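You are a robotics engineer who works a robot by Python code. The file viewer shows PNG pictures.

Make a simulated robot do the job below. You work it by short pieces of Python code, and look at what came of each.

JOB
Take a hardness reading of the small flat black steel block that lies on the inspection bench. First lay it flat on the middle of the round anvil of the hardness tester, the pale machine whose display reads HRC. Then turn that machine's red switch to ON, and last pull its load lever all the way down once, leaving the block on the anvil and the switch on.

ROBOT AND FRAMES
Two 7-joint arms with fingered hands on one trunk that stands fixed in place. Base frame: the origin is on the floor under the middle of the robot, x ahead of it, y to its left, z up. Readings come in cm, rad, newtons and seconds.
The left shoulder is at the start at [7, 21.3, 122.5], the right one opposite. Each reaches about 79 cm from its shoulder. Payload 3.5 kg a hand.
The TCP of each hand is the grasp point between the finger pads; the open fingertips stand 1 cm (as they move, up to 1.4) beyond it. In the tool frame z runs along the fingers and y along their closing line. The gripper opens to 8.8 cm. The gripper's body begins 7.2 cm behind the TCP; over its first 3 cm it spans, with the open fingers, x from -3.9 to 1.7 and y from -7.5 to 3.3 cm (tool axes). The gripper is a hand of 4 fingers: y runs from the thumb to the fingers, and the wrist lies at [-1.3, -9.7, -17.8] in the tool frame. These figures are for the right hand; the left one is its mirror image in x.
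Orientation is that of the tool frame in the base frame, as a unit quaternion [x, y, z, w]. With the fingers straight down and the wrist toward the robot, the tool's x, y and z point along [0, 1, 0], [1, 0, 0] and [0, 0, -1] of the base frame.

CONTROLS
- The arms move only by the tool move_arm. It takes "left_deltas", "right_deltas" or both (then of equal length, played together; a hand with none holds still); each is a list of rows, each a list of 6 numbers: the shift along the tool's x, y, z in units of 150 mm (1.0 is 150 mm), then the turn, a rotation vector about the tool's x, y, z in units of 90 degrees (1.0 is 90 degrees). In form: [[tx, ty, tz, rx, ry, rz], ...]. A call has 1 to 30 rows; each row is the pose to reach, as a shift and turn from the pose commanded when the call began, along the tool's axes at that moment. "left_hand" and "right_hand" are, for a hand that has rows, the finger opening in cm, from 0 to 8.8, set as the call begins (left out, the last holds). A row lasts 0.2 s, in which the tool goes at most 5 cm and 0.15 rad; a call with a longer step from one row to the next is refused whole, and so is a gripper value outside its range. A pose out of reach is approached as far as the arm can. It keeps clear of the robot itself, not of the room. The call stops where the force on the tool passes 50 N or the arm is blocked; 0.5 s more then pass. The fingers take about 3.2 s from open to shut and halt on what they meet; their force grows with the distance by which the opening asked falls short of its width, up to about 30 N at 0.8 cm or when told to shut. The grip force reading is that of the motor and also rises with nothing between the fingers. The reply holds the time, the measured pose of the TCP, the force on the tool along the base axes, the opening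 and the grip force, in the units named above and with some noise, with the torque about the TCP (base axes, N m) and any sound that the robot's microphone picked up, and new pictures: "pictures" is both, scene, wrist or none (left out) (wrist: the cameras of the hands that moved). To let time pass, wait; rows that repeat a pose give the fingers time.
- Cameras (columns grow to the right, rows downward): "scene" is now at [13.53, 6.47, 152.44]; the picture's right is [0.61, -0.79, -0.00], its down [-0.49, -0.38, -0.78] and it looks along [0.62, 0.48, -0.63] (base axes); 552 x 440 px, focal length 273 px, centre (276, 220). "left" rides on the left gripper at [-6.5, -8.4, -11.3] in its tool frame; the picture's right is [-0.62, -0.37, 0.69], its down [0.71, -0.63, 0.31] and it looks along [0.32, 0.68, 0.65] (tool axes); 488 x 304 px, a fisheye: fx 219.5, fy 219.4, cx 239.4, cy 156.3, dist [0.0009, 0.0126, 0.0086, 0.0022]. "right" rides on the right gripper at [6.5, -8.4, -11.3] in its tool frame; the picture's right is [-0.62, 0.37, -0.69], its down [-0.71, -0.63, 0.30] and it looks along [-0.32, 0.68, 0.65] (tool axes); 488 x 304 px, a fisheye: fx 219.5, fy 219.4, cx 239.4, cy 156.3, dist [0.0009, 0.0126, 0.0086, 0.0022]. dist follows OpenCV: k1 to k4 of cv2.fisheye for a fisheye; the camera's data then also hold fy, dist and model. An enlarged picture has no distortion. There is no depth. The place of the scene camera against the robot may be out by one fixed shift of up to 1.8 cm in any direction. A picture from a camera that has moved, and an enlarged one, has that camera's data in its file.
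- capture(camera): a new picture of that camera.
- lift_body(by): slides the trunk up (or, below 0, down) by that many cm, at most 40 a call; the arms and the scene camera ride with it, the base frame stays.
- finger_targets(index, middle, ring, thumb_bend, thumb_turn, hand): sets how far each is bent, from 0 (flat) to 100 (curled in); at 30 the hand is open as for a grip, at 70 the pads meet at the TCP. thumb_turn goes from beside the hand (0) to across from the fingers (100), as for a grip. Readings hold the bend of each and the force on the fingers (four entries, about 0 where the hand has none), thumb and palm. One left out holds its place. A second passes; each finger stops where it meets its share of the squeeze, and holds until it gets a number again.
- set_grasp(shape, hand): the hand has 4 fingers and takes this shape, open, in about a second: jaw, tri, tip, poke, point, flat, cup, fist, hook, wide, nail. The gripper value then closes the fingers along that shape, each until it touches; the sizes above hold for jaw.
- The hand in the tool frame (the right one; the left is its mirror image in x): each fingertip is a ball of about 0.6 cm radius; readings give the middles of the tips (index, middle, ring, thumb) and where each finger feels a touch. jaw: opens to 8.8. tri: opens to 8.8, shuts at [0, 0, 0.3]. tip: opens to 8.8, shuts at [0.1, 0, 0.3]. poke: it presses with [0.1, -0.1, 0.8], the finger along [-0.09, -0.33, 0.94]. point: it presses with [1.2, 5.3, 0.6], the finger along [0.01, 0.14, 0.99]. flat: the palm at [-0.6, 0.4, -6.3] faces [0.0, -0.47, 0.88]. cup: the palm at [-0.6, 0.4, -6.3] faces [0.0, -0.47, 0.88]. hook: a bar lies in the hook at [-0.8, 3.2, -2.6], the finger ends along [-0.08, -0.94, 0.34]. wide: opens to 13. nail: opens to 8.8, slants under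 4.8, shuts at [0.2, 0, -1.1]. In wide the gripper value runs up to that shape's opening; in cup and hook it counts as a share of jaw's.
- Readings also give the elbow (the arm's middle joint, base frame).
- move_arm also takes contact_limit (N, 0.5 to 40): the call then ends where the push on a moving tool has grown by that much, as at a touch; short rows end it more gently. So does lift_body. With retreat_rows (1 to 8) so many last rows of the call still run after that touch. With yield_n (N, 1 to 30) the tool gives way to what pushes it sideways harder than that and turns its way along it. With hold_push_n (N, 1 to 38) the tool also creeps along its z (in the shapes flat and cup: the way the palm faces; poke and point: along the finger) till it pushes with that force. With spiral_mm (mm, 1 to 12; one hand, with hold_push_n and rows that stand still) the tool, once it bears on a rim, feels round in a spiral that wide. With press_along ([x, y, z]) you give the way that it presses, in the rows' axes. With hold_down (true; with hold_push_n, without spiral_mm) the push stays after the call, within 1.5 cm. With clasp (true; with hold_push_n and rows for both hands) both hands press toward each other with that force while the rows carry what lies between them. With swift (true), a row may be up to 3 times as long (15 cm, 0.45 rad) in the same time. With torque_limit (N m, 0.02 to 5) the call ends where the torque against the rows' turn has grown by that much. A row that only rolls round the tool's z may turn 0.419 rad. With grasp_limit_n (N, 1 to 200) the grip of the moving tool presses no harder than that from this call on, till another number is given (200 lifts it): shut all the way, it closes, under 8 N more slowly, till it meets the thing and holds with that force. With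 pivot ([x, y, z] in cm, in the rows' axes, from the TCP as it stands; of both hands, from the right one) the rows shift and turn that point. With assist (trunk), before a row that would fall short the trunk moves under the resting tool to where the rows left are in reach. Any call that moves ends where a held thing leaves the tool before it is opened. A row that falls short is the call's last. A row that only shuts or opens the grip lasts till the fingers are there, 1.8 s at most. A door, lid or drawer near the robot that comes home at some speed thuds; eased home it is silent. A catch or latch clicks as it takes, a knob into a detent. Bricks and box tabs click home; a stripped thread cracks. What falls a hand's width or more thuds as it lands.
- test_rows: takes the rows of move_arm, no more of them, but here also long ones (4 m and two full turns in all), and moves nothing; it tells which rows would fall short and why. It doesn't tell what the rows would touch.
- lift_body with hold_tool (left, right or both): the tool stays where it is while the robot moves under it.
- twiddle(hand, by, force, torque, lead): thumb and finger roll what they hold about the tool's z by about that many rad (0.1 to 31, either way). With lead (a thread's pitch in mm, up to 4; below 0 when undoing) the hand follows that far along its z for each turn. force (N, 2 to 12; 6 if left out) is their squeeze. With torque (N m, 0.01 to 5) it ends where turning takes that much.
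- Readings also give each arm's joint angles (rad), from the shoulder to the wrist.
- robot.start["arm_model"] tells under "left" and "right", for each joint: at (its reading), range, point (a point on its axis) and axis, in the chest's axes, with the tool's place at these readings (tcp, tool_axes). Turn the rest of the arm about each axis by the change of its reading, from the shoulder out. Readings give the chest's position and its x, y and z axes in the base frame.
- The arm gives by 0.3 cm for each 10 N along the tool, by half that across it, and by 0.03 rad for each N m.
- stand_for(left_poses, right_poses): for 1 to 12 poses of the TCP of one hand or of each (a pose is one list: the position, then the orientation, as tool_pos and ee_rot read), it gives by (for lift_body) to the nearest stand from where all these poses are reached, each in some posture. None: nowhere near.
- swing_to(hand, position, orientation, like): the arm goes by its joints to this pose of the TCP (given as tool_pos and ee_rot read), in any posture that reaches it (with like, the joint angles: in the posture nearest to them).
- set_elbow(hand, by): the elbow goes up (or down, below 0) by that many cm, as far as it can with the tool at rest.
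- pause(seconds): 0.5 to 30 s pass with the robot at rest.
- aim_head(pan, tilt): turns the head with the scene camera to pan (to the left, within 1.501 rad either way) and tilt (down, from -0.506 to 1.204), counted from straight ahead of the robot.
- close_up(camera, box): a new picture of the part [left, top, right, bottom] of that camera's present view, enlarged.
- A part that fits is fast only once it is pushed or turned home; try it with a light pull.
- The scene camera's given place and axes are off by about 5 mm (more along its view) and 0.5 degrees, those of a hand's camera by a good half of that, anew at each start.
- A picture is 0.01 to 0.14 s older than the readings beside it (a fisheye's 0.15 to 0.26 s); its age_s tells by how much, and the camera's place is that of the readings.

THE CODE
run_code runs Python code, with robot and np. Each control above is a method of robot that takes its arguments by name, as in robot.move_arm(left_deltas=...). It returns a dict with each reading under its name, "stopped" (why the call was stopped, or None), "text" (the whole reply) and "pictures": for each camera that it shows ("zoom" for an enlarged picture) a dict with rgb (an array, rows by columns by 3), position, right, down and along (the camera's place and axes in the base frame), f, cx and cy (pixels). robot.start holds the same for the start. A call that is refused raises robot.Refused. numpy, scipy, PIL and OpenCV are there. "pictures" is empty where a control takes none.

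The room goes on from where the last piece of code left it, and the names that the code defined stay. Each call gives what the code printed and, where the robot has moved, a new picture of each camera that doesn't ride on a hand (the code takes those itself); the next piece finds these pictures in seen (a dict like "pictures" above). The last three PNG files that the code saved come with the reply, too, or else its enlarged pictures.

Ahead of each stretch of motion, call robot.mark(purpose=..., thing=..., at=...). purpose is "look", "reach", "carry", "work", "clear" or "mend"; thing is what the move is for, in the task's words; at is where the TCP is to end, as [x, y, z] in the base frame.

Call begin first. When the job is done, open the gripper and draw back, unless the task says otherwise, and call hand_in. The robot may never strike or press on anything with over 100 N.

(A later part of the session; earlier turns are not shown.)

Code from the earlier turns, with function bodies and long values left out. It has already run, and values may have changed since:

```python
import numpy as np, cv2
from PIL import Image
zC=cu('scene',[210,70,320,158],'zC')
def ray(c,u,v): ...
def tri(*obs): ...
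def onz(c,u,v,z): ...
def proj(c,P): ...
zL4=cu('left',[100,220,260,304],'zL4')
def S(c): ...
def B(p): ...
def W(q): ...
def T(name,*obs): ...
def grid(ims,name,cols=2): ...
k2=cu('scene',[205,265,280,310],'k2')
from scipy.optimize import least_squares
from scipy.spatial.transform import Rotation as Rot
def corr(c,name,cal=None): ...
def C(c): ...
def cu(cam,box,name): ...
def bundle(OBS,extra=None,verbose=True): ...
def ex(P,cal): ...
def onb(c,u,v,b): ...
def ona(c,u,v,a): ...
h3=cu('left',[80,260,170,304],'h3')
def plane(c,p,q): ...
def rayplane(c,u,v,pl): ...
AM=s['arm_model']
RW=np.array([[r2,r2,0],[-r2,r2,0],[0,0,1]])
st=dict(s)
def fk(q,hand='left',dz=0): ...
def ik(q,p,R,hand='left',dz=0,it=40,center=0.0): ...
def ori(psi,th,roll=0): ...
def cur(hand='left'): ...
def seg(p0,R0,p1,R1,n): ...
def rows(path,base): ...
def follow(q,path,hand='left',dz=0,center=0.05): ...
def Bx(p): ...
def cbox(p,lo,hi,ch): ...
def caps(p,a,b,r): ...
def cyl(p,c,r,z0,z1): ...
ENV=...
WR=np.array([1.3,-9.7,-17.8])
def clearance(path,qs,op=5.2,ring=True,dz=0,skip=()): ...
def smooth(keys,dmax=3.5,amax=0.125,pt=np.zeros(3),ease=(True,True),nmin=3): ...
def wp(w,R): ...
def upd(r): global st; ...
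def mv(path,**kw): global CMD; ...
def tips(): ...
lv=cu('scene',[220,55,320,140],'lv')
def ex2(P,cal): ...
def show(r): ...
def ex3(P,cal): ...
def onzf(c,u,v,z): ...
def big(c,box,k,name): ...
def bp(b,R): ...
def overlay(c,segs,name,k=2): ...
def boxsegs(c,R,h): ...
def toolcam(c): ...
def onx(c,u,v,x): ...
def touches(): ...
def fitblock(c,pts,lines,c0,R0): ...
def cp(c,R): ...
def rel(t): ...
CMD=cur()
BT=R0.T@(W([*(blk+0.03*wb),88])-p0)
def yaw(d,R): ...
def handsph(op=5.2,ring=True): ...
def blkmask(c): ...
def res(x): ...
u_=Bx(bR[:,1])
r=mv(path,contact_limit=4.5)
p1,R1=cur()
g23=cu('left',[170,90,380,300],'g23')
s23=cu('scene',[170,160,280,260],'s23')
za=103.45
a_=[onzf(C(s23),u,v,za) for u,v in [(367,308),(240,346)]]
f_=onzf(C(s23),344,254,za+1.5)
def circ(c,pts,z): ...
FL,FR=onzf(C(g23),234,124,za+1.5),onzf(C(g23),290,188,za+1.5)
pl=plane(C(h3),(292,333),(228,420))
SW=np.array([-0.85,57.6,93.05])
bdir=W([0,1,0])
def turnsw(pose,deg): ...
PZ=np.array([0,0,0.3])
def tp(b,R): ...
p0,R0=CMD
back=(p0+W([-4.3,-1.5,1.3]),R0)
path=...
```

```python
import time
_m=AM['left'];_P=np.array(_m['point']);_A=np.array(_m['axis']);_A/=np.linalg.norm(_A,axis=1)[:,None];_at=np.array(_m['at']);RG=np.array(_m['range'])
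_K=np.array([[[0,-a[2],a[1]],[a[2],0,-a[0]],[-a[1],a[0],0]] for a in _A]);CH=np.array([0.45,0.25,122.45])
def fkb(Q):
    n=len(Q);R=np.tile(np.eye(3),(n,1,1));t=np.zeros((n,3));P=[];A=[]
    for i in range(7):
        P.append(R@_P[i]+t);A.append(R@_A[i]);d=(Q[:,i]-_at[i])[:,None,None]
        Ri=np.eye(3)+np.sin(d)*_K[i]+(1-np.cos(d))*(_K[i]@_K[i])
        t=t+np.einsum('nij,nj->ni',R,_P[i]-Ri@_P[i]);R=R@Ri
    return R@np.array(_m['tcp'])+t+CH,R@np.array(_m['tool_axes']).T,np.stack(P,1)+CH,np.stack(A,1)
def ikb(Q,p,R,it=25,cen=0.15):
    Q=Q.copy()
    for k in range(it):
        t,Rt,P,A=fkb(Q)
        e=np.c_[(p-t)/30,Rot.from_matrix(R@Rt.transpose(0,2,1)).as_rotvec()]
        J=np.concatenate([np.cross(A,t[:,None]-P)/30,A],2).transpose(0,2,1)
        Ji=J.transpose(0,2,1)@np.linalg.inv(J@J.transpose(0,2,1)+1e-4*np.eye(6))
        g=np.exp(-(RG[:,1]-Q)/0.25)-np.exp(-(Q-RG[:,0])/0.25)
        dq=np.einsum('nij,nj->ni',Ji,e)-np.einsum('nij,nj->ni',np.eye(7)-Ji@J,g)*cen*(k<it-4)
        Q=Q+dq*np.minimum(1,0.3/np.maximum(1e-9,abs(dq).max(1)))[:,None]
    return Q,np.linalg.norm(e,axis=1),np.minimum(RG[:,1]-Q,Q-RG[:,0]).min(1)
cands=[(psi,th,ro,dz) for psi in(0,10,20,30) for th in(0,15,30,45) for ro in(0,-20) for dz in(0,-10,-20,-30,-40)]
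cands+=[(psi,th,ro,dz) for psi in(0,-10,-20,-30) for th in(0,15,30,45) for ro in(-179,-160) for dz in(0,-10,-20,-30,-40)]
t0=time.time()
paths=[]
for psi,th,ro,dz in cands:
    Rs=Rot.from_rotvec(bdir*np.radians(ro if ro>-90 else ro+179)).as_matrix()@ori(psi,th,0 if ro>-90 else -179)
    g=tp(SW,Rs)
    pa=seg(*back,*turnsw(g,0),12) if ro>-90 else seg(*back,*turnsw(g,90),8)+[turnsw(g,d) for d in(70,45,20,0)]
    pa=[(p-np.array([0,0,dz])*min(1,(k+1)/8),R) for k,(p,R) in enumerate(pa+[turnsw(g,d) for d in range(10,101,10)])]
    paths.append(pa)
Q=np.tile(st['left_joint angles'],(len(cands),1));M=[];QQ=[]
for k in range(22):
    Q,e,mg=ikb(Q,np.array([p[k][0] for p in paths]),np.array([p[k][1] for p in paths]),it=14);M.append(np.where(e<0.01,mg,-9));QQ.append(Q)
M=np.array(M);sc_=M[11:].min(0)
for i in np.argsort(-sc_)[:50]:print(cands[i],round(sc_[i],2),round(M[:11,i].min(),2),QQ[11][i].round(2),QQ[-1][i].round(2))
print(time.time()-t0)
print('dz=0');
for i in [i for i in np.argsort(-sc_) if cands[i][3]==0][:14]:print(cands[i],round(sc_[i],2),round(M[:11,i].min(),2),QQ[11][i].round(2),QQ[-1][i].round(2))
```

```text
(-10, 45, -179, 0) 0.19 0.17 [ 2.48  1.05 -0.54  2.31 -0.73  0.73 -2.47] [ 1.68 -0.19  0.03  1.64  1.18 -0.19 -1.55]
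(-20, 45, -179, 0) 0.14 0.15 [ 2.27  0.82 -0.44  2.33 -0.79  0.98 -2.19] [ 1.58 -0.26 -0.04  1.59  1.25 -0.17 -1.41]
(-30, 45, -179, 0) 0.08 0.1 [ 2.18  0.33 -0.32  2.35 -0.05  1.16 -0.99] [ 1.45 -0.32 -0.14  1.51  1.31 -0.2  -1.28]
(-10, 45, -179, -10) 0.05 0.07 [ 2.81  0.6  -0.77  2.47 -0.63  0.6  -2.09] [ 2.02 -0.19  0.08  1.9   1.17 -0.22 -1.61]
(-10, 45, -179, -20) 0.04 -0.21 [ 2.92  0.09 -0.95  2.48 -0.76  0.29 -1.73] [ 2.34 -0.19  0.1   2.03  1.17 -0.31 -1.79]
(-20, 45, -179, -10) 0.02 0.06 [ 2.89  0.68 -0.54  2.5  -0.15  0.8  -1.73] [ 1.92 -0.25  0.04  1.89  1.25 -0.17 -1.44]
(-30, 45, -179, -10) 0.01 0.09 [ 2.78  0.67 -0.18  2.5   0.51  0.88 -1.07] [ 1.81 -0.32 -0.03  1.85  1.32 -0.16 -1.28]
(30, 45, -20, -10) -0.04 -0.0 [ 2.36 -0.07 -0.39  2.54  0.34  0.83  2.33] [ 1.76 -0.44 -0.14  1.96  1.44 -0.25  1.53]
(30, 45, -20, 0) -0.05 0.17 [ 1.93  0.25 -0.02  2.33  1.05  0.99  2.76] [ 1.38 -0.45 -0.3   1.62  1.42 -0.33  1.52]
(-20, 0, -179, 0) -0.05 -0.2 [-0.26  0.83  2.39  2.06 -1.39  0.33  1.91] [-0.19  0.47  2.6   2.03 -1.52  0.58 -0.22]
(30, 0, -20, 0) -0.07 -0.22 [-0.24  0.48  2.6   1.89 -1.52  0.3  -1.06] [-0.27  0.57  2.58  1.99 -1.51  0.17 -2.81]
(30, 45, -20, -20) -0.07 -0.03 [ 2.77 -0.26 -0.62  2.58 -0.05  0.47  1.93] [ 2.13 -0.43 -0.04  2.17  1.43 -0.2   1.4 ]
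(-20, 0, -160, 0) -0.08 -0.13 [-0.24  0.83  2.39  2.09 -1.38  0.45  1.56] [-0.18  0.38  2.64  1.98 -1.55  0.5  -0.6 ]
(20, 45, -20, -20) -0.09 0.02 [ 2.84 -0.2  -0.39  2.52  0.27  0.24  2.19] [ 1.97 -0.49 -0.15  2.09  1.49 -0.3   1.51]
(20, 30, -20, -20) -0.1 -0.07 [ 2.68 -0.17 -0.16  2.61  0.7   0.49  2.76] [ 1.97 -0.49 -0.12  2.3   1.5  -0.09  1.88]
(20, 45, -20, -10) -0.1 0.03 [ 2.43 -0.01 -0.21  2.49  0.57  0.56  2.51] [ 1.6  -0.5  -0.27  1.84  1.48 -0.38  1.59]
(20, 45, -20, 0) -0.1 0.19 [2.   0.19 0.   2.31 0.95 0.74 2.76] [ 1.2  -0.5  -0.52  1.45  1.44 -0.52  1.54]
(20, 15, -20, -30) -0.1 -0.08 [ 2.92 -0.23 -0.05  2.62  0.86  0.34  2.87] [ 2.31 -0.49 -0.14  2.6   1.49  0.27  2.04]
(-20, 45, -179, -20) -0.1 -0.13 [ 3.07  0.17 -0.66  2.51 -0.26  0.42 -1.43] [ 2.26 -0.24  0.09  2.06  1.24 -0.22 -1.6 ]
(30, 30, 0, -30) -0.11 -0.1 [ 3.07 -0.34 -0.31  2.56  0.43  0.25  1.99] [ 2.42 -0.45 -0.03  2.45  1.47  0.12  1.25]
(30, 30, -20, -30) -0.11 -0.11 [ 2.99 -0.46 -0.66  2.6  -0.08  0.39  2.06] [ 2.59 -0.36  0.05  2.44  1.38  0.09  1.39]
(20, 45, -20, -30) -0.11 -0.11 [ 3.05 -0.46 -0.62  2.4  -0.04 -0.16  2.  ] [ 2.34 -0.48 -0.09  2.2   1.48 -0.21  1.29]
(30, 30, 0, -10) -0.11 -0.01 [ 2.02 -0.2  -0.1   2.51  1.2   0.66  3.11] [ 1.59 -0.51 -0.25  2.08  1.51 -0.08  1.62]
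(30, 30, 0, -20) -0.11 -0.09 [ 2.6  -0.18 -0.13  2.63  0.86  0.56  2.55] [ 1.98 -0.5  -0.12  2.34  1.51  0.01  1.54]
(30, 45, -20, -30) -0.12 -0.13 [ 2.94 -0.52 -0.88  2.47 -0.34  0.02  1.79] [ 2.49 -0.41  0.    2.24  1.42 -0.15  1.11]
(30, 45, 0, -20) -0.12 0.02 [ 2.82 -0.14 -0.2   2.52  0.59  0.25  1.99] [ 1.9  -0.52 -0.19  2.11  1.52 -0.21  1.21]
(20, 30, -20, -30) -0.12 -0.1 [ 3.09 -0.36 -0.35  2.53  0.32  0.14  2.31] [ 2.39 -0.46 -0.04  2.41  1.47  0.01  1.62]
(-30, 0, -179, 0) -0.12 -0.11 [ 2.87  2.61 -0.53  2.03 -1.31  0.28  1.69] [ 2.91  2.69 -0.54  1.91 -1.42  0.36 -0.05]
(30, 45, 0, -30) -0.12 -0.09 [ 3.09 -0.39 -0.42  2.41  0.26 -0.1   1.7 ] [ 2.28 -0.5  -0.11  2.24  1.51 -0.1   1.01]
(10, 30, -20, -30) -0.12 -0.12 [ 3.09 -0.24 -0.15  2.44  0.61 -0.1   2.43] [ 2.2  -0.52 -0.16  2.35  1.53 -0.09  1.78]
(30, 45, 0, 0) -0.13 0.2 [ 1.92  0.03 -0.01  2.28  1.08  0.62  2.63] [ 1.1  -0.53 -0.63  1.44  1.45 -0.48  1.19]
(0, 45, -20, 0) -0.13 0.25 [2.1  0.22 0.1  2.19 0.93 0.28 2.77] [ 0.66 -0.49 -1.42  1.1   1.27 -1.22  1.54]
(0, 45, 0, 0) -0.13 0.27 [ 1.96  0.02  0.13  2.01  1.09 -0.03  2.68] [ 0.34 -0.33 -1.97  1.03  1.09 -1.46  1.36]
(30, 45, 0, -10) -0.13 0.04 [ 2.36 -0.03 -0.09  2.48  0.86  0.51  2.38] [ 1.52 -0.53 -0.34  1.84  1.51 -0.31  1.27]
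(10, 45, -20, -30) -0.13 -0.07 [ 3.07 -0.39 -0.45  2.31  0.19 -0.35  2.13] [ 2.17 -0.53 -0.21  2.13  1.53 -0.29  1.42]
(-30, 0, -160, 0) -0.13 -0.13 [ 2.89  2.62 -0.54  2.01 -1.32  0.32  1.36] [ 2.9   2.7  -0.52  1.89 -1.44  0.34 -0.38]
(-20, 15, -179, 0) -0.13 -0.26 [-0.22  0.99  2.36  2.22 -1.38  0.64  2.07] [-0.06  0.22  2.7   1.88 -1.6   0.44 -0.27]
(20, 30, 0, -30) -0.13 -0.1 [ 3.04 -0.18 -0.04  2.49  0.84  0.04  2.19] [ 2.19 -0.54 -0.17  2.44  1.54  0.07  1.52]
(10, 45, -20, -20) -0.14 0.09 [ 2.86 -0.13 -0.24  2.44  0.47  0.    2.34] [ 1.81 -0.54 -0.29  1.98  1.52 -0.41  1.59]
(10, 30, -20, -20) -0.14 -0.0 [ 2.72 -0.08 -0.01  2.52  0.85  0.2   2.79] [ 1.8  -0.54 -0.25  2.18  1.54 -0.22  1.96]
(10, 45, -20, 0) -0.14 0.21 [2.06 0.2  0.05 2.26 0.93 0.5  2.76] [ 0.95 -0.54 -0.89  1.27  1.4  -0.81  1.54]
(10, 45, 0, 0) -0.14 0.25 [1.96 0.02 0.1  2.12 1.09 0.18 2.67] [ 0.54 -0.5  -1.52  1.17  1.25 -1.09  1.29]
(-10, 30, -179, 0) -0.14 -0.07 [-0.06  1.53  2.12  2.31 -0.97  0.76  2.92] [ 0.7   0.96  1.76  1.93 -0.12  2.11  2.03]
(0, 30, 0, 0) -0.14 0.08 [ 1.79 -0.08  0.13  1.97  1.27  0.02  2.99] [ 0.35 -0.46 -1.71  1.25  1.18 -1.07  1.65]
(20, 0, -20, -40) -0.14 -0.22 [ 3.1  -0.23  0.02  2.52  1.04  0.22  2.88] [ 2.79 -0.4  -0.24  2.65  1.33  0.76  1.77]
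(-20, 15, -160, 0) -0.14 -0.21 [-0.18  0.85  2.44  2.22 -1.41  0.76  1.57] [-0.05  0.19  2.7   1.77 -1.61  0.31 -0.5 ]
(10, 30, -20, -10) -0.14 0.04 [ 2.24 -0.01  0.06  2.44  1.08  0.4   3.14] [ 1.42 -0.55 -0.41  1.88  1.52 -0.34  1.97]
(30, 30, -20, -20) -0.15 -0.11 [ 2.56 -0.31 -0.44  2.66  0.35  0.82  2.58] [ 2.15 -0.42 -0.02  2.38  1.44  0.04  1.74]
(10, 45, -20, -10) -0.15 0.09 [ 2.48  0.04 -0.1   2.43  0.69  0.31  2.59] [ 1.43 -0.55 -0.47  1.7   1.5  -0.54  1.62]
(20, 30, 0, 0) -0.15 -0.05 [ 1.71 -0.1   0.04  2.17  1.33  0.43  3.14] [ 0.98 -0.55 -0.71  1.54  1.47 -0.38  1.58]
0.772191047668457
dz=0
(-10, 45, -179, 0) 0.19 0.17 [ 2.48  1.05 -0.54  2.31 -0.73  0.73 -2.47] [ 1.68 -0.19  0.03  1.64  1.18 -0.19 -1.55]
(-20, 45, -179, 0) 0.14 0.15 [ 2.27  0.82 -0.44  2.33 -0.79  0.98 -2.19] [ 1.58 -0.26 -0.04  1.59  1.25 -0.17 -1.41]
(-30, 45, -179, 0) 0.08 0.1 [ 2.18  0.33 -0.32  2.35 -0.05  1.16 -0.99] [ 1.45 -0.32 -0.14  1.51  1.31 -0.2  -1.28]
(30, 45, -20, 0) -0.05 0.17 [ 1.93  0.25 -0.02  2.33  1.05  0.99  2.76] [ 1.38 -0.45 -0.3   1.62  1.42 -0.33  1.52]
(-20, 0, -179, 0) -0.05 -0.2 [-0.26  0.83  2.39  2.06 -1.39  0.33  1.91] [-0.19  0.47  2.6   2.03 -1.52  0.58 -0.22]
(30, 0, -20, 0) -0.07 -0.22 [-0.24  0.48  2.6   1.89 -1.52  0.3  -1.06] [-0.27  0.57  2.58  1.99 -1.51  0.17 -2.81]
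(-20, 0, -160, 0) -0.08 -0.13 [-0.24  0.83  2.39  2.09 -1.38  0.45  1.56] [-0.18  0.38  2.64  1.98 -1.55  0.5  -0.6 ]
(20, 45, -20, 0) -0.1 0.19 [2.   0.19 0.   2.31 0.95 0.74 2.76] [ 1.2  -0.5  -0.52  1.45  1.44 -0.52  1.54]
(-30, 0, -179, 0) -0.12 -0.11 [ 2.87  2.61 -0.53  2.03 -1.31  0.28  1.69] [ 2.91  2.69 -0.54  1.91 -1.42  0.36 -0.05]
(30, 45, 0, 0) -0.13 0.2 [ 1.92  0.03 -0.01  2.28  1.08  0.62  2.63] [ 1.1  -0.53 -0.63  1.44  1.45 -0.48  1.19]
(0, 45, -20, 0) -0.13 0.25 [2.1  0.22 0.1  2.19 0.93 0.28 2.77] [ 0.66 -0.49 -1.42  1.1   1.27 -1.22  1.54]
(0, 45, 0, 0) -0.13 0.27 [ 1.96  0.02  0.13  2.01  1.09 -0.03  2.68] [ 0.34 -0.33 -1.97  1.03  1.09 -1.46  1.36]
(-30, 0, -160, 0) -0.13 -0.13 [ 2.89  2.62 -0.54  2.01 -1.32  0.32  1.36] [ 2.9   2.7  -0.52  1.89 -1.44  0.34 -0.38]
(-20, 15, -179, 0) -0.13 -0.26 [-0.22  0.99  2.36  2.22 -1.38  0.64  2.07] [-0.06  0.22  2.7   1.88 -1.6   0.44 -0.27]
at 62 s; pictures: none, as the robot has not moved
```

```python
def handsph(op=5.2,ring=None):
    h=op/2+0.6
    S_=[((0,-h,0.4),.65),((0,-h*.8-1.3,-1.4),.85),((0,-h*.45-2.2,-4),1.1),((0,-3.2,-6.5),1.7),((0,h,.4),.62),((-.3,h*.75+1.3,-2),.75),((-.9,2.6+h*.15,-5.3),.95),((2.9,2.6,-5.5),.95),
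     ((-.2,1.5,-8),1.8),((2.2,1.5,-8),1.8),((1,-2,-9.5),2.9),((1,-5,-11),3),((1.3,-6.6,-13.7),3.5),(tuple(WR),4.2),((-6.85,-9.1,-12),1.7),((-4,-8.5,-13.3),1.6)]
    S_+=[((.8,1,-2.5),.8),((2.2,1,-3),.8)] if ring is None else [((.9,h,.3),.65),((2.3,h,0),.65),((2.4,h*.75+1.7,-2.3),.8)]
    return S_
def ikpath(path,q=None,dz=0):
    Q=np.array([q if q is not None else st['left_joint angles']]);out=[];M=[]
    for p,R in path:
        Q,e,mg=ikb(Q,(p-[0,0,dz])[None],R[None],it=10);out.append(Q[0]);M.append(mg[0] if e[0]<0.01 else -9)
    return out,np.array(M)
for psi in(-8,0,8):
  for th in(35,45,55):
    Rs=ori(psi,th,-179.9);g=tp(SW,Rs);pre=(g[0]-Rs[:,2]*4,Rs)
    mid=seg(*back,*pre,2)[0][1]
    path=smooth([CMD,back,(W([-5.5,62,104.5]),mid),pre],dmax=3,amax=0.14);n=len(path)
    path+=seg(*pre,*g,2)+[turnsw(g,d) for d in range(10,101,10)]
    qs,M=ikpath(path)
    print(psi,th,n,M[:n].min().round(2),M[n:].min().round(2),qs[n+1].round(2),qs[-1].round(2),{k:v for k,v in clearance(path,qs,1.2,None).items() if v[0]<3 and k in('bench','base','head')})
    print('  ',robot.test_rows(left_deltas=rows(path[1::2],CMD))['text'].split('\n')[0])
```

```text
-8 35 19 -0.28 -0.14 [ 2.25  1.27 -0.36  2.31 -1.05  0.76 -3.02] [ 1.71 -0.16  0.08  1.79  1.2   0.01 -1.57] {'bench': (-0.11, 30, 'h9'), 'base': (1.4, 20, 'h4'), 'head': (0.76, 1, 'h12')}
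   left hand would fall short: row 9, 10, 15 (row 9: joint 4, 5, 7 at its end (1 is at the shoulder); short by 1.1 cm and 0.052 rad; another posture of the arm reaches the last pose; with assist the robot looks for a place from which the rows are in reach)
-8 45 19 0.06 0.14 [ 2.34  0.92 -0.56  2.29 -0.92  0.71 -2.46] [ 1.7  -0.19  0.03  1.66  1.15 -0.19 -1.56] {'bench': (-0.1, 30, 'h9'), 'base': (1.41, 20, 'h4'), 'head': (0.74, 1, 'h12')}
   every row is in reach
-8 55 18 0.13 0.18 [ 2.32  0.68 -0.66  2.24 -0.89  0.56 -2.04] [ 1.67 -0.22 -0.07  1.52  1.08 -0.41 -1.54] {'bench': (-0.05, 29, 'h8'), 'base': (1.42, 19, 'h17'), 'head': (0.75, 1, 'h12')}
   every row is in reach
0 35 20 -0.14 -0.04 [ 2.34  1.19 -0.54  2.27 -1.05  0.58 -2.95] [ 1.8  -0.12  0.08  1.82  1.08 -0.04 -1.69] {'bench': (0.54, 31, 'h7'), 'base': (1.54, 31, 'h0'), 'head': (0.75, 1, 'h12')}
   left hand would fall short: row 10, 15, 16 (row 10: joint 5, 7 at its end (1 is at the shoulder); short by 0.9 cm and 0.052 rad; another posture of the arm reaches the last pose; with assist the robot looks for a place from which the rows are in reach)
0 45 19 0.1 0.18 [ 2.38  0.93 -0.64  2.25 -0.95  0.52 -2.52] [ 1.77 -0.17  0.02  1.68  1.04 -0.26 -1.67] {'bench': (0.47, 30, 'h7'), 'base': (1.55, 30, 'h0'), 'head': (0.76, 1, 'h12')}
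   left hand would fall short: row 15 (row 15: joint 3, 5 at its end (1 is at the shoulder); short by 0.2 cm and 2.461 rad; another posture of the arm reaches the last pose; with assist the robot looks for a place from which the rows are in reach)
0 55 19 0.17 0.19 [ 2.35  0.73 -0.7   2.19 -0.91  0.39 -2.16] [ 1.72 -0.21 -0.09  1.53  0.98 -0.49 -1.64] {'bench': (0.37, 30, 'h9'), 'base': (1.56, 20, 'h0'), 'head': (0.75, 1, 'h12')}
   every row is in reach
8 35 21 -0.05 0.02 [ 2.37  1.13 -0.64  2.21 -1.06  0.4  -2.91] [ 1.88 -0.12  0.04  1.84  0.93 -0.13 -1.81] {'bench': (0.99, 32, 'h7'), 'base': (1.37, 22, 'h0'), 'head': (0.75, 1, 'h12')}
   left hand would fall short: row 16 (row 16: the arm would meet the robot's body; short by 0.1 cm and 0.82 rad; another posture of the arm reaches the last pose; with assist the robot looks for a place from which the rows are in reach)
8 45 20 0.16 0.24 [ 2.39  0.92 -0.7   2.19 -0.97  0.35 -2.56] [ 1.83 -0.17 -0.03  1.69  0.91 -0.35 -1.77] {'bench': (0.77, 31, 'h7'), 'base': (1.38, 21, 'h0'), 'head': (0.76, 1, 'h12')}
   left hand would fall short: row 16 (row 16: joint 5 at its end (1 is at the shoulder); short by 0.0 cm and 2.74 rad; another posture of the arm reaches the last pose; with assist the robot looks for a place from which the rows are in reach)
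8 55 20 0.24 0.18 [ 2.37  0.76 -0.73  2.14 -0.93  0.23 -2.24] [ 1.76 -0.22 -0.14  1.53  0.85 -0.59 -1.72] {'bench': (0.58, 31, 'h7'), 'base': (1.39, 21, 'h0'), 'head': (0.75, 1, 'h12')}
   left hand would fall short: row 16 (row 16: joint 2, 5 at its end (1 is at the shoulder); short by 0.2 cm and 2.251 rad; another posture of the arm reaches the last pose; with assist the robot looks for a place from which the rows are in reach)
at 62 s; pictures: scene
```

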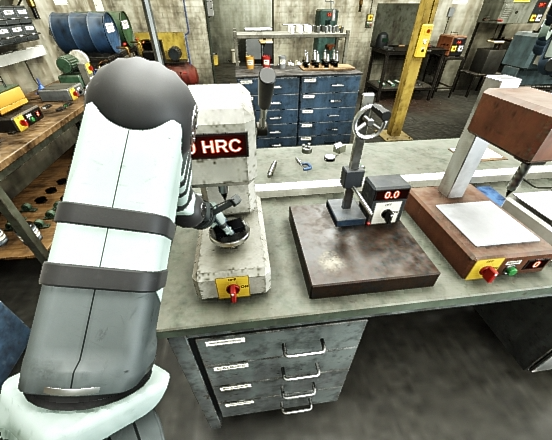

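```python
def rows(path,base):
    p0,R0=base;out=[];prev=np.zeros(3)
    for p,R in path:
        rv=Rot.from_matrix(R0.T@R).as_rotvec();n=np.linalg.norm(rv)
        if n>1e-6:
            alt=rv*(1-2*np.pi/n)
            if np.linalg.norm(alt-prev)<np.linalg.norm(rv-prev):rv=alt
        prev=rv;out.append(list(map(float,np.r_[R0.T@(p-p0)/15,rv/(np.pi/2)])))
    return out
Rs=ori(4,48,-179.9);g=tp(SW,Rs);pre=(g[0]-Rs[:,2]*4.5,Rs)
CMD=cur();p0,R0=CMD
b1=(p0+W([-1.6,-0.55,0.6]),R0);back=(p0+W([-4.4,-1.7,1.5]),R0)
mid=seg(*back,*pre,2)[0][1]
path=[CMD]*5+smooth([CMD,b1,back,(W([-6,61.5,104.3]),mid),pre],dmax=2.2,amax=0.14)
qs,M=ikpath(path)
for (p,R),q,m_ in zip(path,qs,M):print(B(p),q.round(2),round(m_,2))
print(clearance(path,qs,5.0,None))
print(len(path),robot.test_rows(left_deltas=rows(path[4:]+[g]+[turnsw(g,d) for d in(25,50,75,100)],CMD))['text'])
```

```text
[ -1.23  70.63 104.68] [ 2.46  0.28 -0.75  1.92 -0.34  0.26  0.68] 0.51
[ -1.23  70.63 104.68] [ 2.45  0.27 -0.76  1.91 -0.36  0.27  0.69] 0.51
[ -1.23  70.63 104.68] [ 2.45  0.27 -0.76  1.91 -0.37  0.27  0.7 ] 0.52
[ -1.23  70.63 104.68] [ 2.44  0.26 -0.77  1.91 -0.37  0.27  0.7 ] 0.53
[ -1.23  70.63 104.68] [ 2.44  0.26 -0.78  1.91 -0.38  0.27  0.71] 0.53
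[ -1.88  70.41 104.93] [ 2.44  0.26 -0.8   1.92 -0.4   0.27  0.69] 0.52
[ -3.18  69.95 105.4 ] [ 2.46  0.26 -0.85  1.95 -0.45  0.27  0.66] 0.5
[ -5.04  69.27 106.05] [ 2.49  0.27 -0.92  1.98 -0.51  0.26  0.61] 0.48
[ -6.43  67.84 106.12] [ 2.5   0.27 -0.98  2.04 -0.59  0.31  0.48] 0.47
[ -6.86  66.61 105.94] [ 2.49  0.27 -1.03  2.09 -0.68  0.37  0.29] 0.43
[ -6.97  65.65 105.73] [ 2.48  0.28 -1.06  2.13 -0.77  0.42  0.11] 0.39
[ -6.93  64.81 105.52] [ 2.48  0.29 -1.08  2.16 -0.84  0.46 -0.08] 0.36
[ -6.82  64.04 105.29] [ 2.48  0.31 -1.09  2.19 -0.91  0.48 -0.28] 0.33
[ -6.66  63.32 105.05] [ 2.49  0.34 -1.1   2.21 -0.97  0.5  -0.48] 0.3
[ -6.45  62.64 104.8 ] [ 2.51  0.38 -1.1   2.23 -1.02  0.5  -0.69] 0.28
[ -6.21  61.99 104.53] [ 2.53  0.41 -1.09  2.25 -1.05  0.49 -0.89] 0.26
[ -5.94  61.37 104.23] [ 2.55  0.45 -1.09  2.27 -1.08  0.47 -1.08] 0.25
[ -5.62  60.69 103.82] [ 2.57  0.49 -1.08  2.28 -1.1   0.45 -1.27] 0.23
[ -5.23  59.94 103.24] [ 2.59  0.53 -1.07  2.3  -1.11  0.43 -1.46] 0.21
[ -4.75  59.11 102.48] [ 2.59  0.57 -1.05  2.32 -1.11  0.41 -1.64] 0.19
[ -4.19  58.21 101.54] [ 2.59  0.61 -1.02  2.34 -1.11  0.4  -1.83] 0.17
[ -3.53  57.27 100.45] [ 2.58  0.65 -0.99  2.36 -1.11  0.39 -2.01] 0.16
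[-2.79 56.3  99.25] [ 2.56  0.7  -0.95  2.37 -1.09  0.39 -2.18] 0.14
[-1.98 55.35 97.97] [ 2.53  0.74 -0.9   2.38 -1.07  0.4  -2.35] 0.13
[-1.38 54.71 97.07] [ 2.51  0.77 -0.86  2.38 -1.04  0.4  -2.46] 0.13
[-1.07 54.4  96.62] [ 2.5   0.78 -0.83  2.39 -1.03  0.41 -2.51] 0.13
{'bench': (7.67, 25, 'h0'), 'base': (2.52, 21, 'h4'), 'head': (0.76, 6, 'h12'), 'column': (9.4, 4, 'h5'), 'anvil': (0.14, 0, 'h0'), 'indenter': (1.79, 4, 'h8'), 'switch': (2.16, 24, 'h4'), 'lever': (12.4, 4, 'fore'), 'plate': (17.5, 25, 'h4'), 'gauge': (24.87, 4, 'h14'), 'block': (0.45, 6, 'h4')}
26 every row is in reach
left fingertips at the last pose, as now bent (base frame): [[39.6, 41.6, 90.7], [41.2, 36.3, 92.6], [42.5, 35.8, 92.5], [40.4, 41.3, 95.3]]
at 62 s; pictures: scene
```

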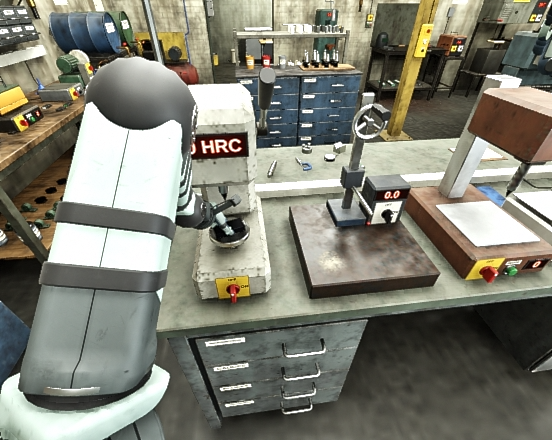

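```python
robot.mark(purpose='clear',thing='black steel block',at=list(map(float,back[0])))
r=mv([CMD]*3,left_hand=5.2);print(st['left_width'],st['left_finger forces'])
if st['left_width']>4.2 and not r['stopped']:
    robot.mark(purpose='reach',thing='red switch of the hardness tester',at=list(map(float,g[0])))
    r=mv(path[5:]);show(r);print(tips())
    w1=cu('left',[170,90,380,300],'w1')
    s24=cu('scene',[170,200,290,320],'s24')
```

```text
stopped: None | B [ -1.25  70.59 104.66] err [-0.021 -0.035 -0.02 ] [-0.003  0.001 -0.001]
5.45 [0.0, 0.0, 0.0, 0.0, 0.1, 0.1]
stopped: None | B [-1.31 54.41 96.45] err [-0.234  0.016 -0.167] [ 0.004 -0.002 -0.005]
clock: 68.0
left_tool_pos: [37.55, 39.4, 96.45]
left_ee_rot: [0.875, 0.324, 0.338, -0.125]
left_ft_force: [-1.1, 0.8, -0.6]
left_wrist_torque: [0.02, 0.0, 0.03]
left_width: 5.48
left_gripper_force: 0.1
left_shape: tip
left_bend: [45.0, 93.0, 95.0, 45.0, 99.0]
left_finger forces: [0.0, 0.1, 0.0, 0.0, 0.0, 0.0]
left_fingertips: [[-0.01, 3.18, 0.4], [0.77, -0.26, -3.96], [2.16, -0.59, -4.6], [0.04, -3.34, 0.25]]
left_joint angles: [2.426, 0.747, -0.846, 2.386, -1.129, 0.407, -2.534]
left_elbow: [21.65, 42.93, 136.86]
left joints allow a turn about the tool's z of: [1.92, -0.873]
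trunk travel left (down, up): [-78.9, 5.1]
chest position: [0.23, 0.22, 122.63]
[[  1.883  54.43   96.148]
 [ -1.728  52.346  99.899]
 [ -2.011  52.968 101.308]
 [ -4.623  54.863  96.291]]
at 68 s; pictures: scene, w1.png, s24.png
```

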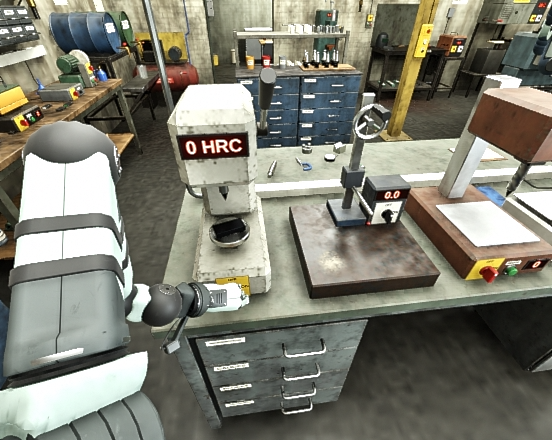

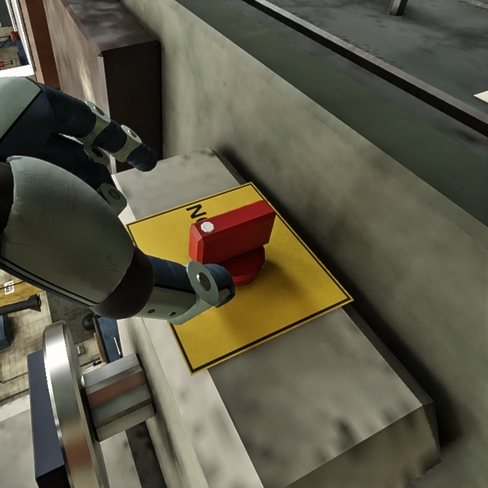

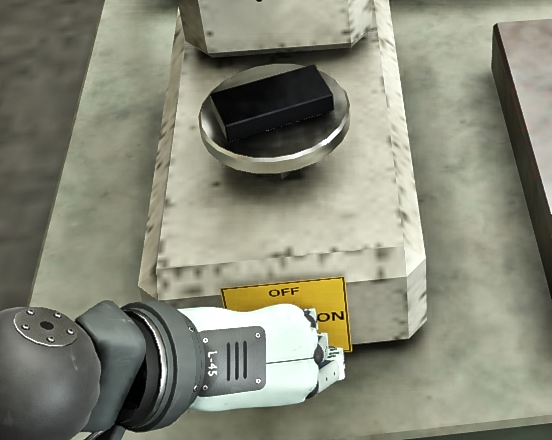

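```python
print([onb(C(w1),u,v,59.79) for u,v in [(251,181),(354,300),(191,375),(125,226)]])
for nm,a,b in [('BR',(251,181),(333,279)),('BL',(354,300),(100,303)),('TL',(191,375),(67,153)),('TR',(125,226),(318,128)),('dot',(207.5,227.5),(202,270))]:T(nm,(C(w1),*a),(C(k2),*b))
print([ona(C(w1),u,v,-1.25) for u,v in [(276,214),(268,243),(199,243)]])
print('tips',[proj(C(w1),W(t)) for t in tips()])
print('block',[onzf(C(s24),u,v,104.95) for u,v in [(209,94),(314,64),(333,96),(224,125)]])
w2=cu('left',[90,190,210,304],'w2')
Image.fromarray(robot.capture(camera='left')['pictures']['left']['rgb']).resize((976,608)).save('l.png')
```

```text
[array([ 2.95, 59.79, 88.78]), array([-5.53, 59.79, 88.78]), array([-5.51, 59.79, 97.18]), array([ 2.71, 59.79, 97.21])]
BR [45.1  40.16 88.29] B [ 3.49 60.29 88.29] [0.14, 0.14]
BL [39.07 46.37 88.17] B [-5.16 60.42 88.17] [0.21, 0.21]
TL [38.88 46.19 96.99] B [-5.17 60.15 96.99] [0.24, 0.24]
TR [45.05 40.25 96.95] B [ 3.39 60.32 96.95] [0.25, 0.25]
dot [39.76 40.93 94.04] B [-0.83 57.06 94.04] [0.2, 0.2]
[array([-1.25, 57.6 , 90.43]), array([-1.25, 59.96, 90.45]), array([-1.25, 57.68, 94.72])]
tips [array([144.102, 158.811]), array([ 76.872, 207.379]), array([ 40.299, 238.523]), array([207.841, 282.732])]
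block [array([ -5.205,  71.251, 104.95 ]), array([  2.366,  73.846, 104.95 ]), array([  3.642,  69.949, 104.95 ]), array([ -3.972,  67.727, 104.95 ])]
at 68 s; pictures: w2.png, l.png
```

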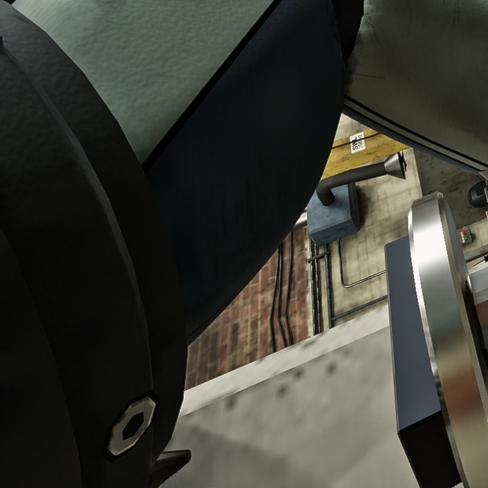

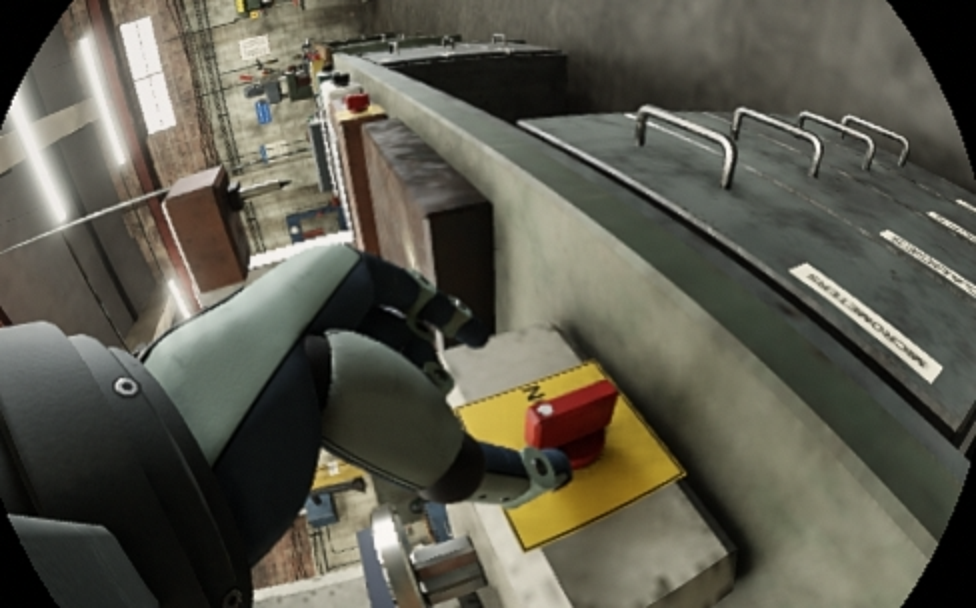

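```python
SW=np.array([-1.0,57.7,92.98]);g=tp(SW,Rs)
CMD=cur()
path=smooth([CMD,g],dmax=1.2)
r=mv(path,left_hand=2.4,contact_limit=6);print(tips(),st['left_finger forces'])
if not r['stopped']:
    CMD=cur()
    r=mv([g]*3,left_hand=0,grasp_limit_n=18)
show(r);print(tips(),touches())
w3=cu('left',[190,110,360,280],'w3')
```

```text
stopped: None | B [-0.87 57.49 93.19] err [ 0.144 -0.005 -0.013] [ 0.003  0.    -0.002]
[[ 0.956 57.65  92.883]
 [-1.277 55.432 96.643]
 [-1.56  56.055 98.051]
 [-2.837 57.884 92.968]] [0.0, 0.1, 0.0, 0.0, 0.0, 0.1]
stopped: None | B [-1.12 57.59 93.18] err [-0.11   0.094 -0.023] [-0.009 -0.004  0.004]
clock: 71.4
left_tool_pos: [39.93, 41.52, 93.18]
left_ee_rot: [0.875, 0.329, 0.332, -0.123]
left_ft_force: [1.6, -2.3, 1.0]
left_mean force: [0.26, -0.88, 0.33]
left_wrist_torque: [-0.04, -0.01, 0.0]
left_width: 0.28
left_gripper_force: 18.2
left_shape: tip
left_bend: [63.0, 94.0, 95.0, 68.0, 100.0]
left_finger forces: [8.5, 0.0, 0.0, 0.1, 5.8, 0.0]
left_fingertips: [[-0.02, 1.11, 0.44], [0.81, -0.33, -4.12], [2.16, -0.58, -4.72], [0.0, -0.9, 0.29]]
left_touch: [[-0.08, 0.71, 0.42], -, -, [0.0, -0.5, 0.35]]
left_joint angles: [2.311, 0.794, -0.712, 2.203, -1.049, 0.414, -2.403]
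left_elbow: [22.77, 43.6, 134.11]
left joints allow a turn about the tool's z of: [2.094, -0.698]
trunk travel left (down, up): [-78.9, 5.1]
chest position: [0.26, 0.19, 122.63]
[[ 0.003 57.795 92.841]
 [-1.608 55.499 96.802]
 [-1.82  56.129 98.145]
 [-2.009 57.846 92.96 ]] [array([-0.4  , 57.764, 92.815]), None, None, array([-1.607, 57.859, 92.916])]
at 71 s; pictures: scene, w3.png
```

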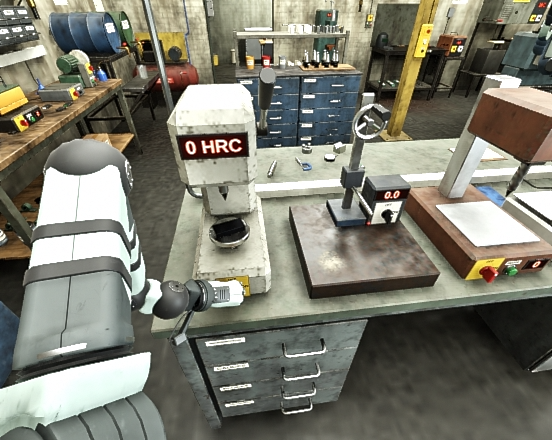

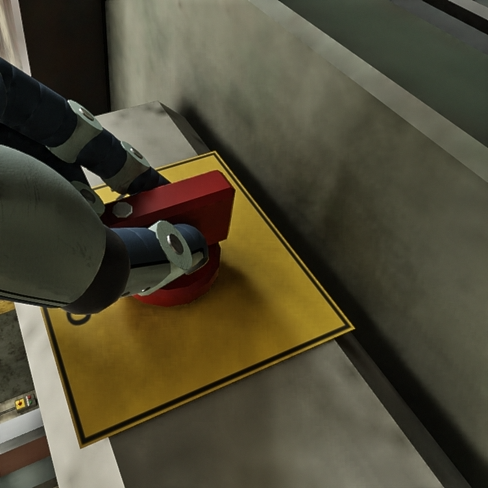

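```python
CMD=cur();g0=CMD
path=[g0]+[turnsw(g0,d) for d in [3,9,17,25,33,41,49,57,65,73,80,86,90]]
print(robot.test_rows(left_deltas=rows(path,CMD))['text'])
robot.mark(purpose='work',thing='red switch of the hardness tester',at=list(map(float,path[-1][0])))
r=mv(path,torque_limit=0.8);show(r);print(tips(),touches(),'torque B',Bx(st['left_wrist_torque']),'F',Bx(st['left_ft_force']))
w4=cu('left',[190,110,360,280],'w4')
s25=cu('scene',[205,265,280,325],'s25')
```

```text
every row is in reach
left fingertips at the last pose, as now bent (base frame): [[40.1, 41.6, 92.2], [41.2, 37.2, 93.6], [42.6, 36.7, 93.9], [40.2, 41.6, 94.1]]
stopped: None | B [-0.79 57.57 93.23] err [ 0.008 -0.021  0.126] [-0.002 -0.    -0.005]
clock: 74.8
left_tool_pos: [40.15, 41.27, 93.23]
left_ee_rot: [0.724, 0.003, -0.037, -0.689]
left_ft_force: [-0.5, -2.2, 0.2]
left_wrist_torque: [-0.05, -0.06, 0.02]
left_width: 0.23
left_gripper_force: 17.8
left_shape: tip
left_bend: [63.0, 100.0, 100.0, 67.0, 100.0]
left_finger forces: [21.7, 0.0, 0.1, 0.0, 15.8, 0.1]
left_fingertips: [[-0.06, 1.0, 0.44], [0.73, -0.18, -4.88], [2.08, -0.44, -5.53], [-0.12, -0.86, 0.17]]
left_touch: [[-0.03, 0.63, 0.45], -, -, [-0.03, -0.44, 0.23]]
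left_joint angles: [1.909, -0.26, -0.178, 1.808, 0.618, -0.298, -1.508]
left_elbow: [35.02, 14.24, 129.62]
left joints allow a turn about the tool's z of: [1.222, -1.571]
trunk travel left (down, up): [-78.9, 5.1]
chest position: [0.43, 0.13, 122.71]
heard: click
[[-1.157 57.751 92.214]
 [ 3.334 54.887 93.608]
 [ 4.717 55.477 93.832]
 [-1.001 57.656 94.086]] [array([-1.146, 57.806, 92.581]), None, None, array([-0.985, 57.733, 93.659])] torque B [ 0.007 -0.078  0.02 ] F [ 1.202 -1.909  0.2  ]
at 75 s; pictures: scene, w4.png, s25.png
```

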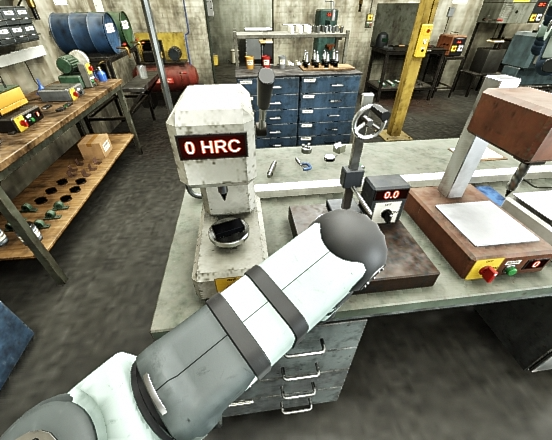

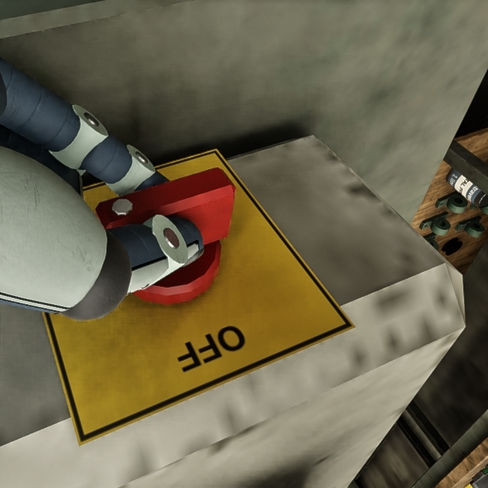

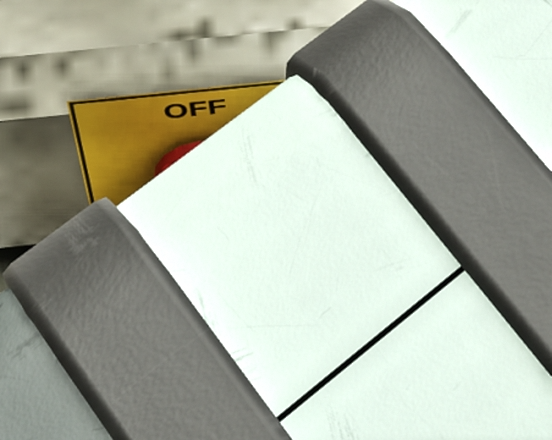

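```python
rr=robot.capture(camera='right')['pictures']['right'];Image.fromarray(rr['rgb']).resize((976,608)).save('r.png')
lv2=cu('scene',[220,55,320,140],'lv2')
print(B(rr['position']),B(lv2['position']),B(lv['position']))
```

```text
[ 15.92  32.65 159.59] [  5.06  14.19 152.61] [  4.84  14.18 152.42]
at 75 s; pictures: r.png, lv2.png
```

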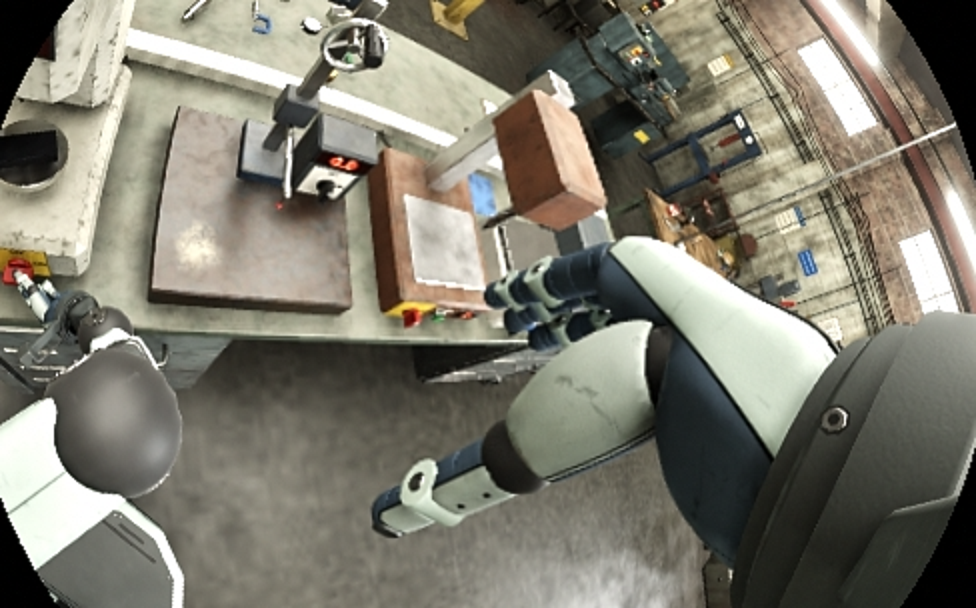

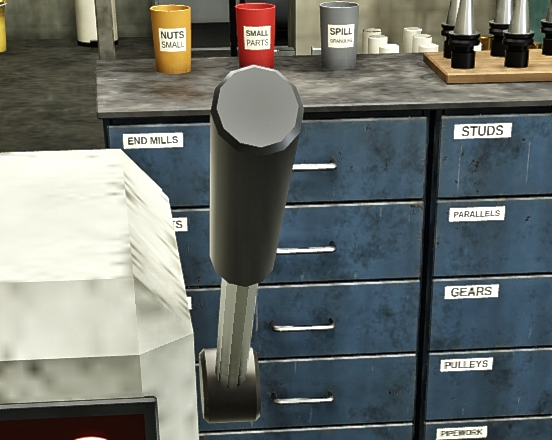

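```python
HUB=np.array([8.95,76.7,127.95]);adir=W([1,0,0])
def lpose(phi,beta,gam,r=18.5,hub=None,depth=0.0):
    hub=HUB if hub is None else hub;f=np.radians(phi)
    e=np.array([0,-np.cos(f),np.sin(f)]);t=np.array([0,np.sin(f),np.cos(f)])
    R=np.array([np.cross(t,-e),t,-e]).T@Rot.from_euler('ZY',[beta,gam],degrees=True).as_matrix()
    R=RW@R
    return (W(hub+r*e)-R@(PZ-[0,0,depth]),R)
ENV['gauge']=lambda p:min(cbox(p,[30,68,93],[55,90,112],0),cbox(p,[31,72,93],[48,90,135],0))
ENV['rhand']=lambda p:min(caps(p,[26.4,34.1,150],[20.3,26,166],6),caps(p,[15.9,32.6,160],[20,28,163],2.2))
CMD=cur();out=(CMD[0]+W([2,-3.5,0.8]),CMD[1])
cands=[(b,gm) for b in range(-180,180,15) for gm in range(-90,91,15)]
PH=list(range(40,-51,-10))
paths=[]
for b,gm in cands:
    gl=lpose(40,b,gm);pr=(gl[0]-gl[1][:,2]*6,gl[1]);md=(W([16,54,122]),seg(*out,*pr,2)[0][1])
    paths.append(seg(*out,*md,6)+seg(*md,*pr,6)+[lpose(f,b,gm) for f in PH])
Q=np.tile(st['left_joint angles'],(len(cands),1));M=[];QQ=[]
for k in range(22):
    Q,e,mg=ikb(Q,np.array([p[k][0] for p in paths]),np.array([p[k][1] for p in paths]),it=16);M.append(np.where(e<0.01,mg,-9));QQ.append(Q)
M=np.array(M);QQ=np.array(QQ);sc_=M[11:21].min(0)
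for i in np.argsort(-sc_)[:45]:
    cl=clearance(paths[i][12:21],QQ[12:21,i],2.6,True,skip=('lever','block','switch','indenter','column'))
    print(cands[i],round(sc_[i],2),round(M[21,i],2),round(M[:11,i].min(),2),'turn',int(np.degrees(Rot.from_matrix(paths[i][12][1]@CMD[1].T).magnitude())),{k:v for k,v in cl.items() if v[0]<2.5})
```

```text
(30, -90) 0.54 0.66 0.21 turn 165 {'head': (-1.08, 1, 'h12')}
(30, -75) 0.44 0.59 0.15 turn 160 {'head': (1.8, 2, 'h18')}
(45, -90) 0.36 0.43 0.28 turn 152 {'head': (-0.17, 2, 'h12')}
(30, -60) 0.26 0.17 0.13 turn 155 {'head': (1.79, 8, 'h17')}
(15, -90) 0.2 0.27 0.21 turn 179 {'head': (-0.9, 0, 'h12')}
(45, -75) 0.17 0.29 0.14 turn 146 {'head': (2.25, 8, 'h17')}
(60, -60) 0.16 -0.05 0.11 turn 126 {}
(45, -60) 0.13 0.13 0.09 turn 140 {'head': (2.18, 8, 'h17')}
(15, -75) 0.11 0.06 0.17 turn 174 {'head': (1.46, 8, 'h17')}
(60, -75) 0.09 0.23 0.25 turn 132 {}
(30, -45) 0.06 -0.03 0.11 turn 150 {'head': (2.03, 8, 'h17')}
(15, -60) -0.01 -0.0 0.15 turn 169 {'base': (1.9, 8, 'fore'), 'head': (1.49, 8, 'h17')}
(45, -45) -0.01 -0.0 0.08 turn 136 {'head': (2.37, 8, 'h17')}
(105, -30) -0.02 0.26 0.14 turn 78 {}
(105, -15) -0.02 -0.01 -0.01 turn 77 {}
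(-180, -15) -0.05 -0.01 0.09 turn 48 {}
(30, -30) -0.07 -0.0 0.04 turn 146 {'head': (2.46, 8, 'h17')}
(15, -45) -0.07 0.03 0.13 turn 164 {'base': (1.84, 8, 'fore'), 'head': (1.81, 8, 'h17')}
(120, 0) -0.08 -0.05 -0.05 turn 70 {}
(15, -30) -0.1 0.05 0.01 turn 160 {'base': (1.36, 8, 'h13'), 'head': (2.31, 8, 'h17')}
(165, -15) -0.1 -0.01 0.18 turn 47 {}
(135, -15) -0.11 -0.12 0.09 turn 57 {}
(0, -45) -0.11 -0.26 0.13 turn 178 {'base': (-1.2, 8, 'h13'), 'head': (1.75, 8, 'h17'), 'anvil': (2.19, 8, 'h13')}
(0, -30) -0.12 -0.39 -0.06 turn 174 {'bench': (1.38, 8, 'fore'), 'base': (-1.41, 8, 'h13'), 'head': (2.27, 8, 'h17')}
(-15, 75) -0.14 -9.0 -0.24 turn 155 {}
(-180, 0) -0.15 -0.04 0.03 turn 59 {}
(-180, 15) -0.15 -0.08 -0.12 turn 71 {}
(-165, 0) -0.17 -0.03 0.08 turn 64 {}
(150, -15) -0.18 -0.05 0.14 turn 50 {}
(165, 0) -0.19 -0.08 -0.02 turn 57 {}
(-180, 30) -0.19 -0.13 -0.23 turn 84 {}
(165, 15) -0.19 -0.14 -0.19 turn 68 {}
(-135, -75) -0.19 -9.0 -0.35 turn 56 {'head': (1.21, 0, 'h17'), 'gauge': (0.49, 8, 'h13')}
(60, -45) -0.2 -0.3 0.03 turn 122 {}
(-165, 30) -0.2 -0.04 -0.12 turn 90 {}
(-165, 15) -0.21 -0.03 -0.03 turn 77 {}
(150, 0) -0.22 -0.14 -0.06 turn 58 {}
(-165, -15) -0.22 -0.03 -0.02 turn 53 {'rhand': (1.73, 3, 'fore')}
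(120, -15) -0.22 -0.2 0.04 turn 66 {}
(-150, -60) -0.23 0.14 -0.29 turn 45 {'head': (2.1, 0, 'h17'), 'rhand': (2.02, 1, 'fore')}
(45, -30) -0.23 -0.18 0.06 turn 132 {}
(150, 15) -0.23 0.05 -0.16 turn 68 {}
(-135, -60) -0.23 -9.0 -0.38 turn 55 {'head': (1.71, 0, 'h17'), 'rhand': (2.2, 0, 'fore')}
(135, 0) -0.24 -0.17 -0.07 turn 63 {}
(45, 0) -0.28 0.17 0.0 turn 126 {'base': (-0.19, 8, 'h14')}
at 75 s; pictures: none, as the robot has not moved
```

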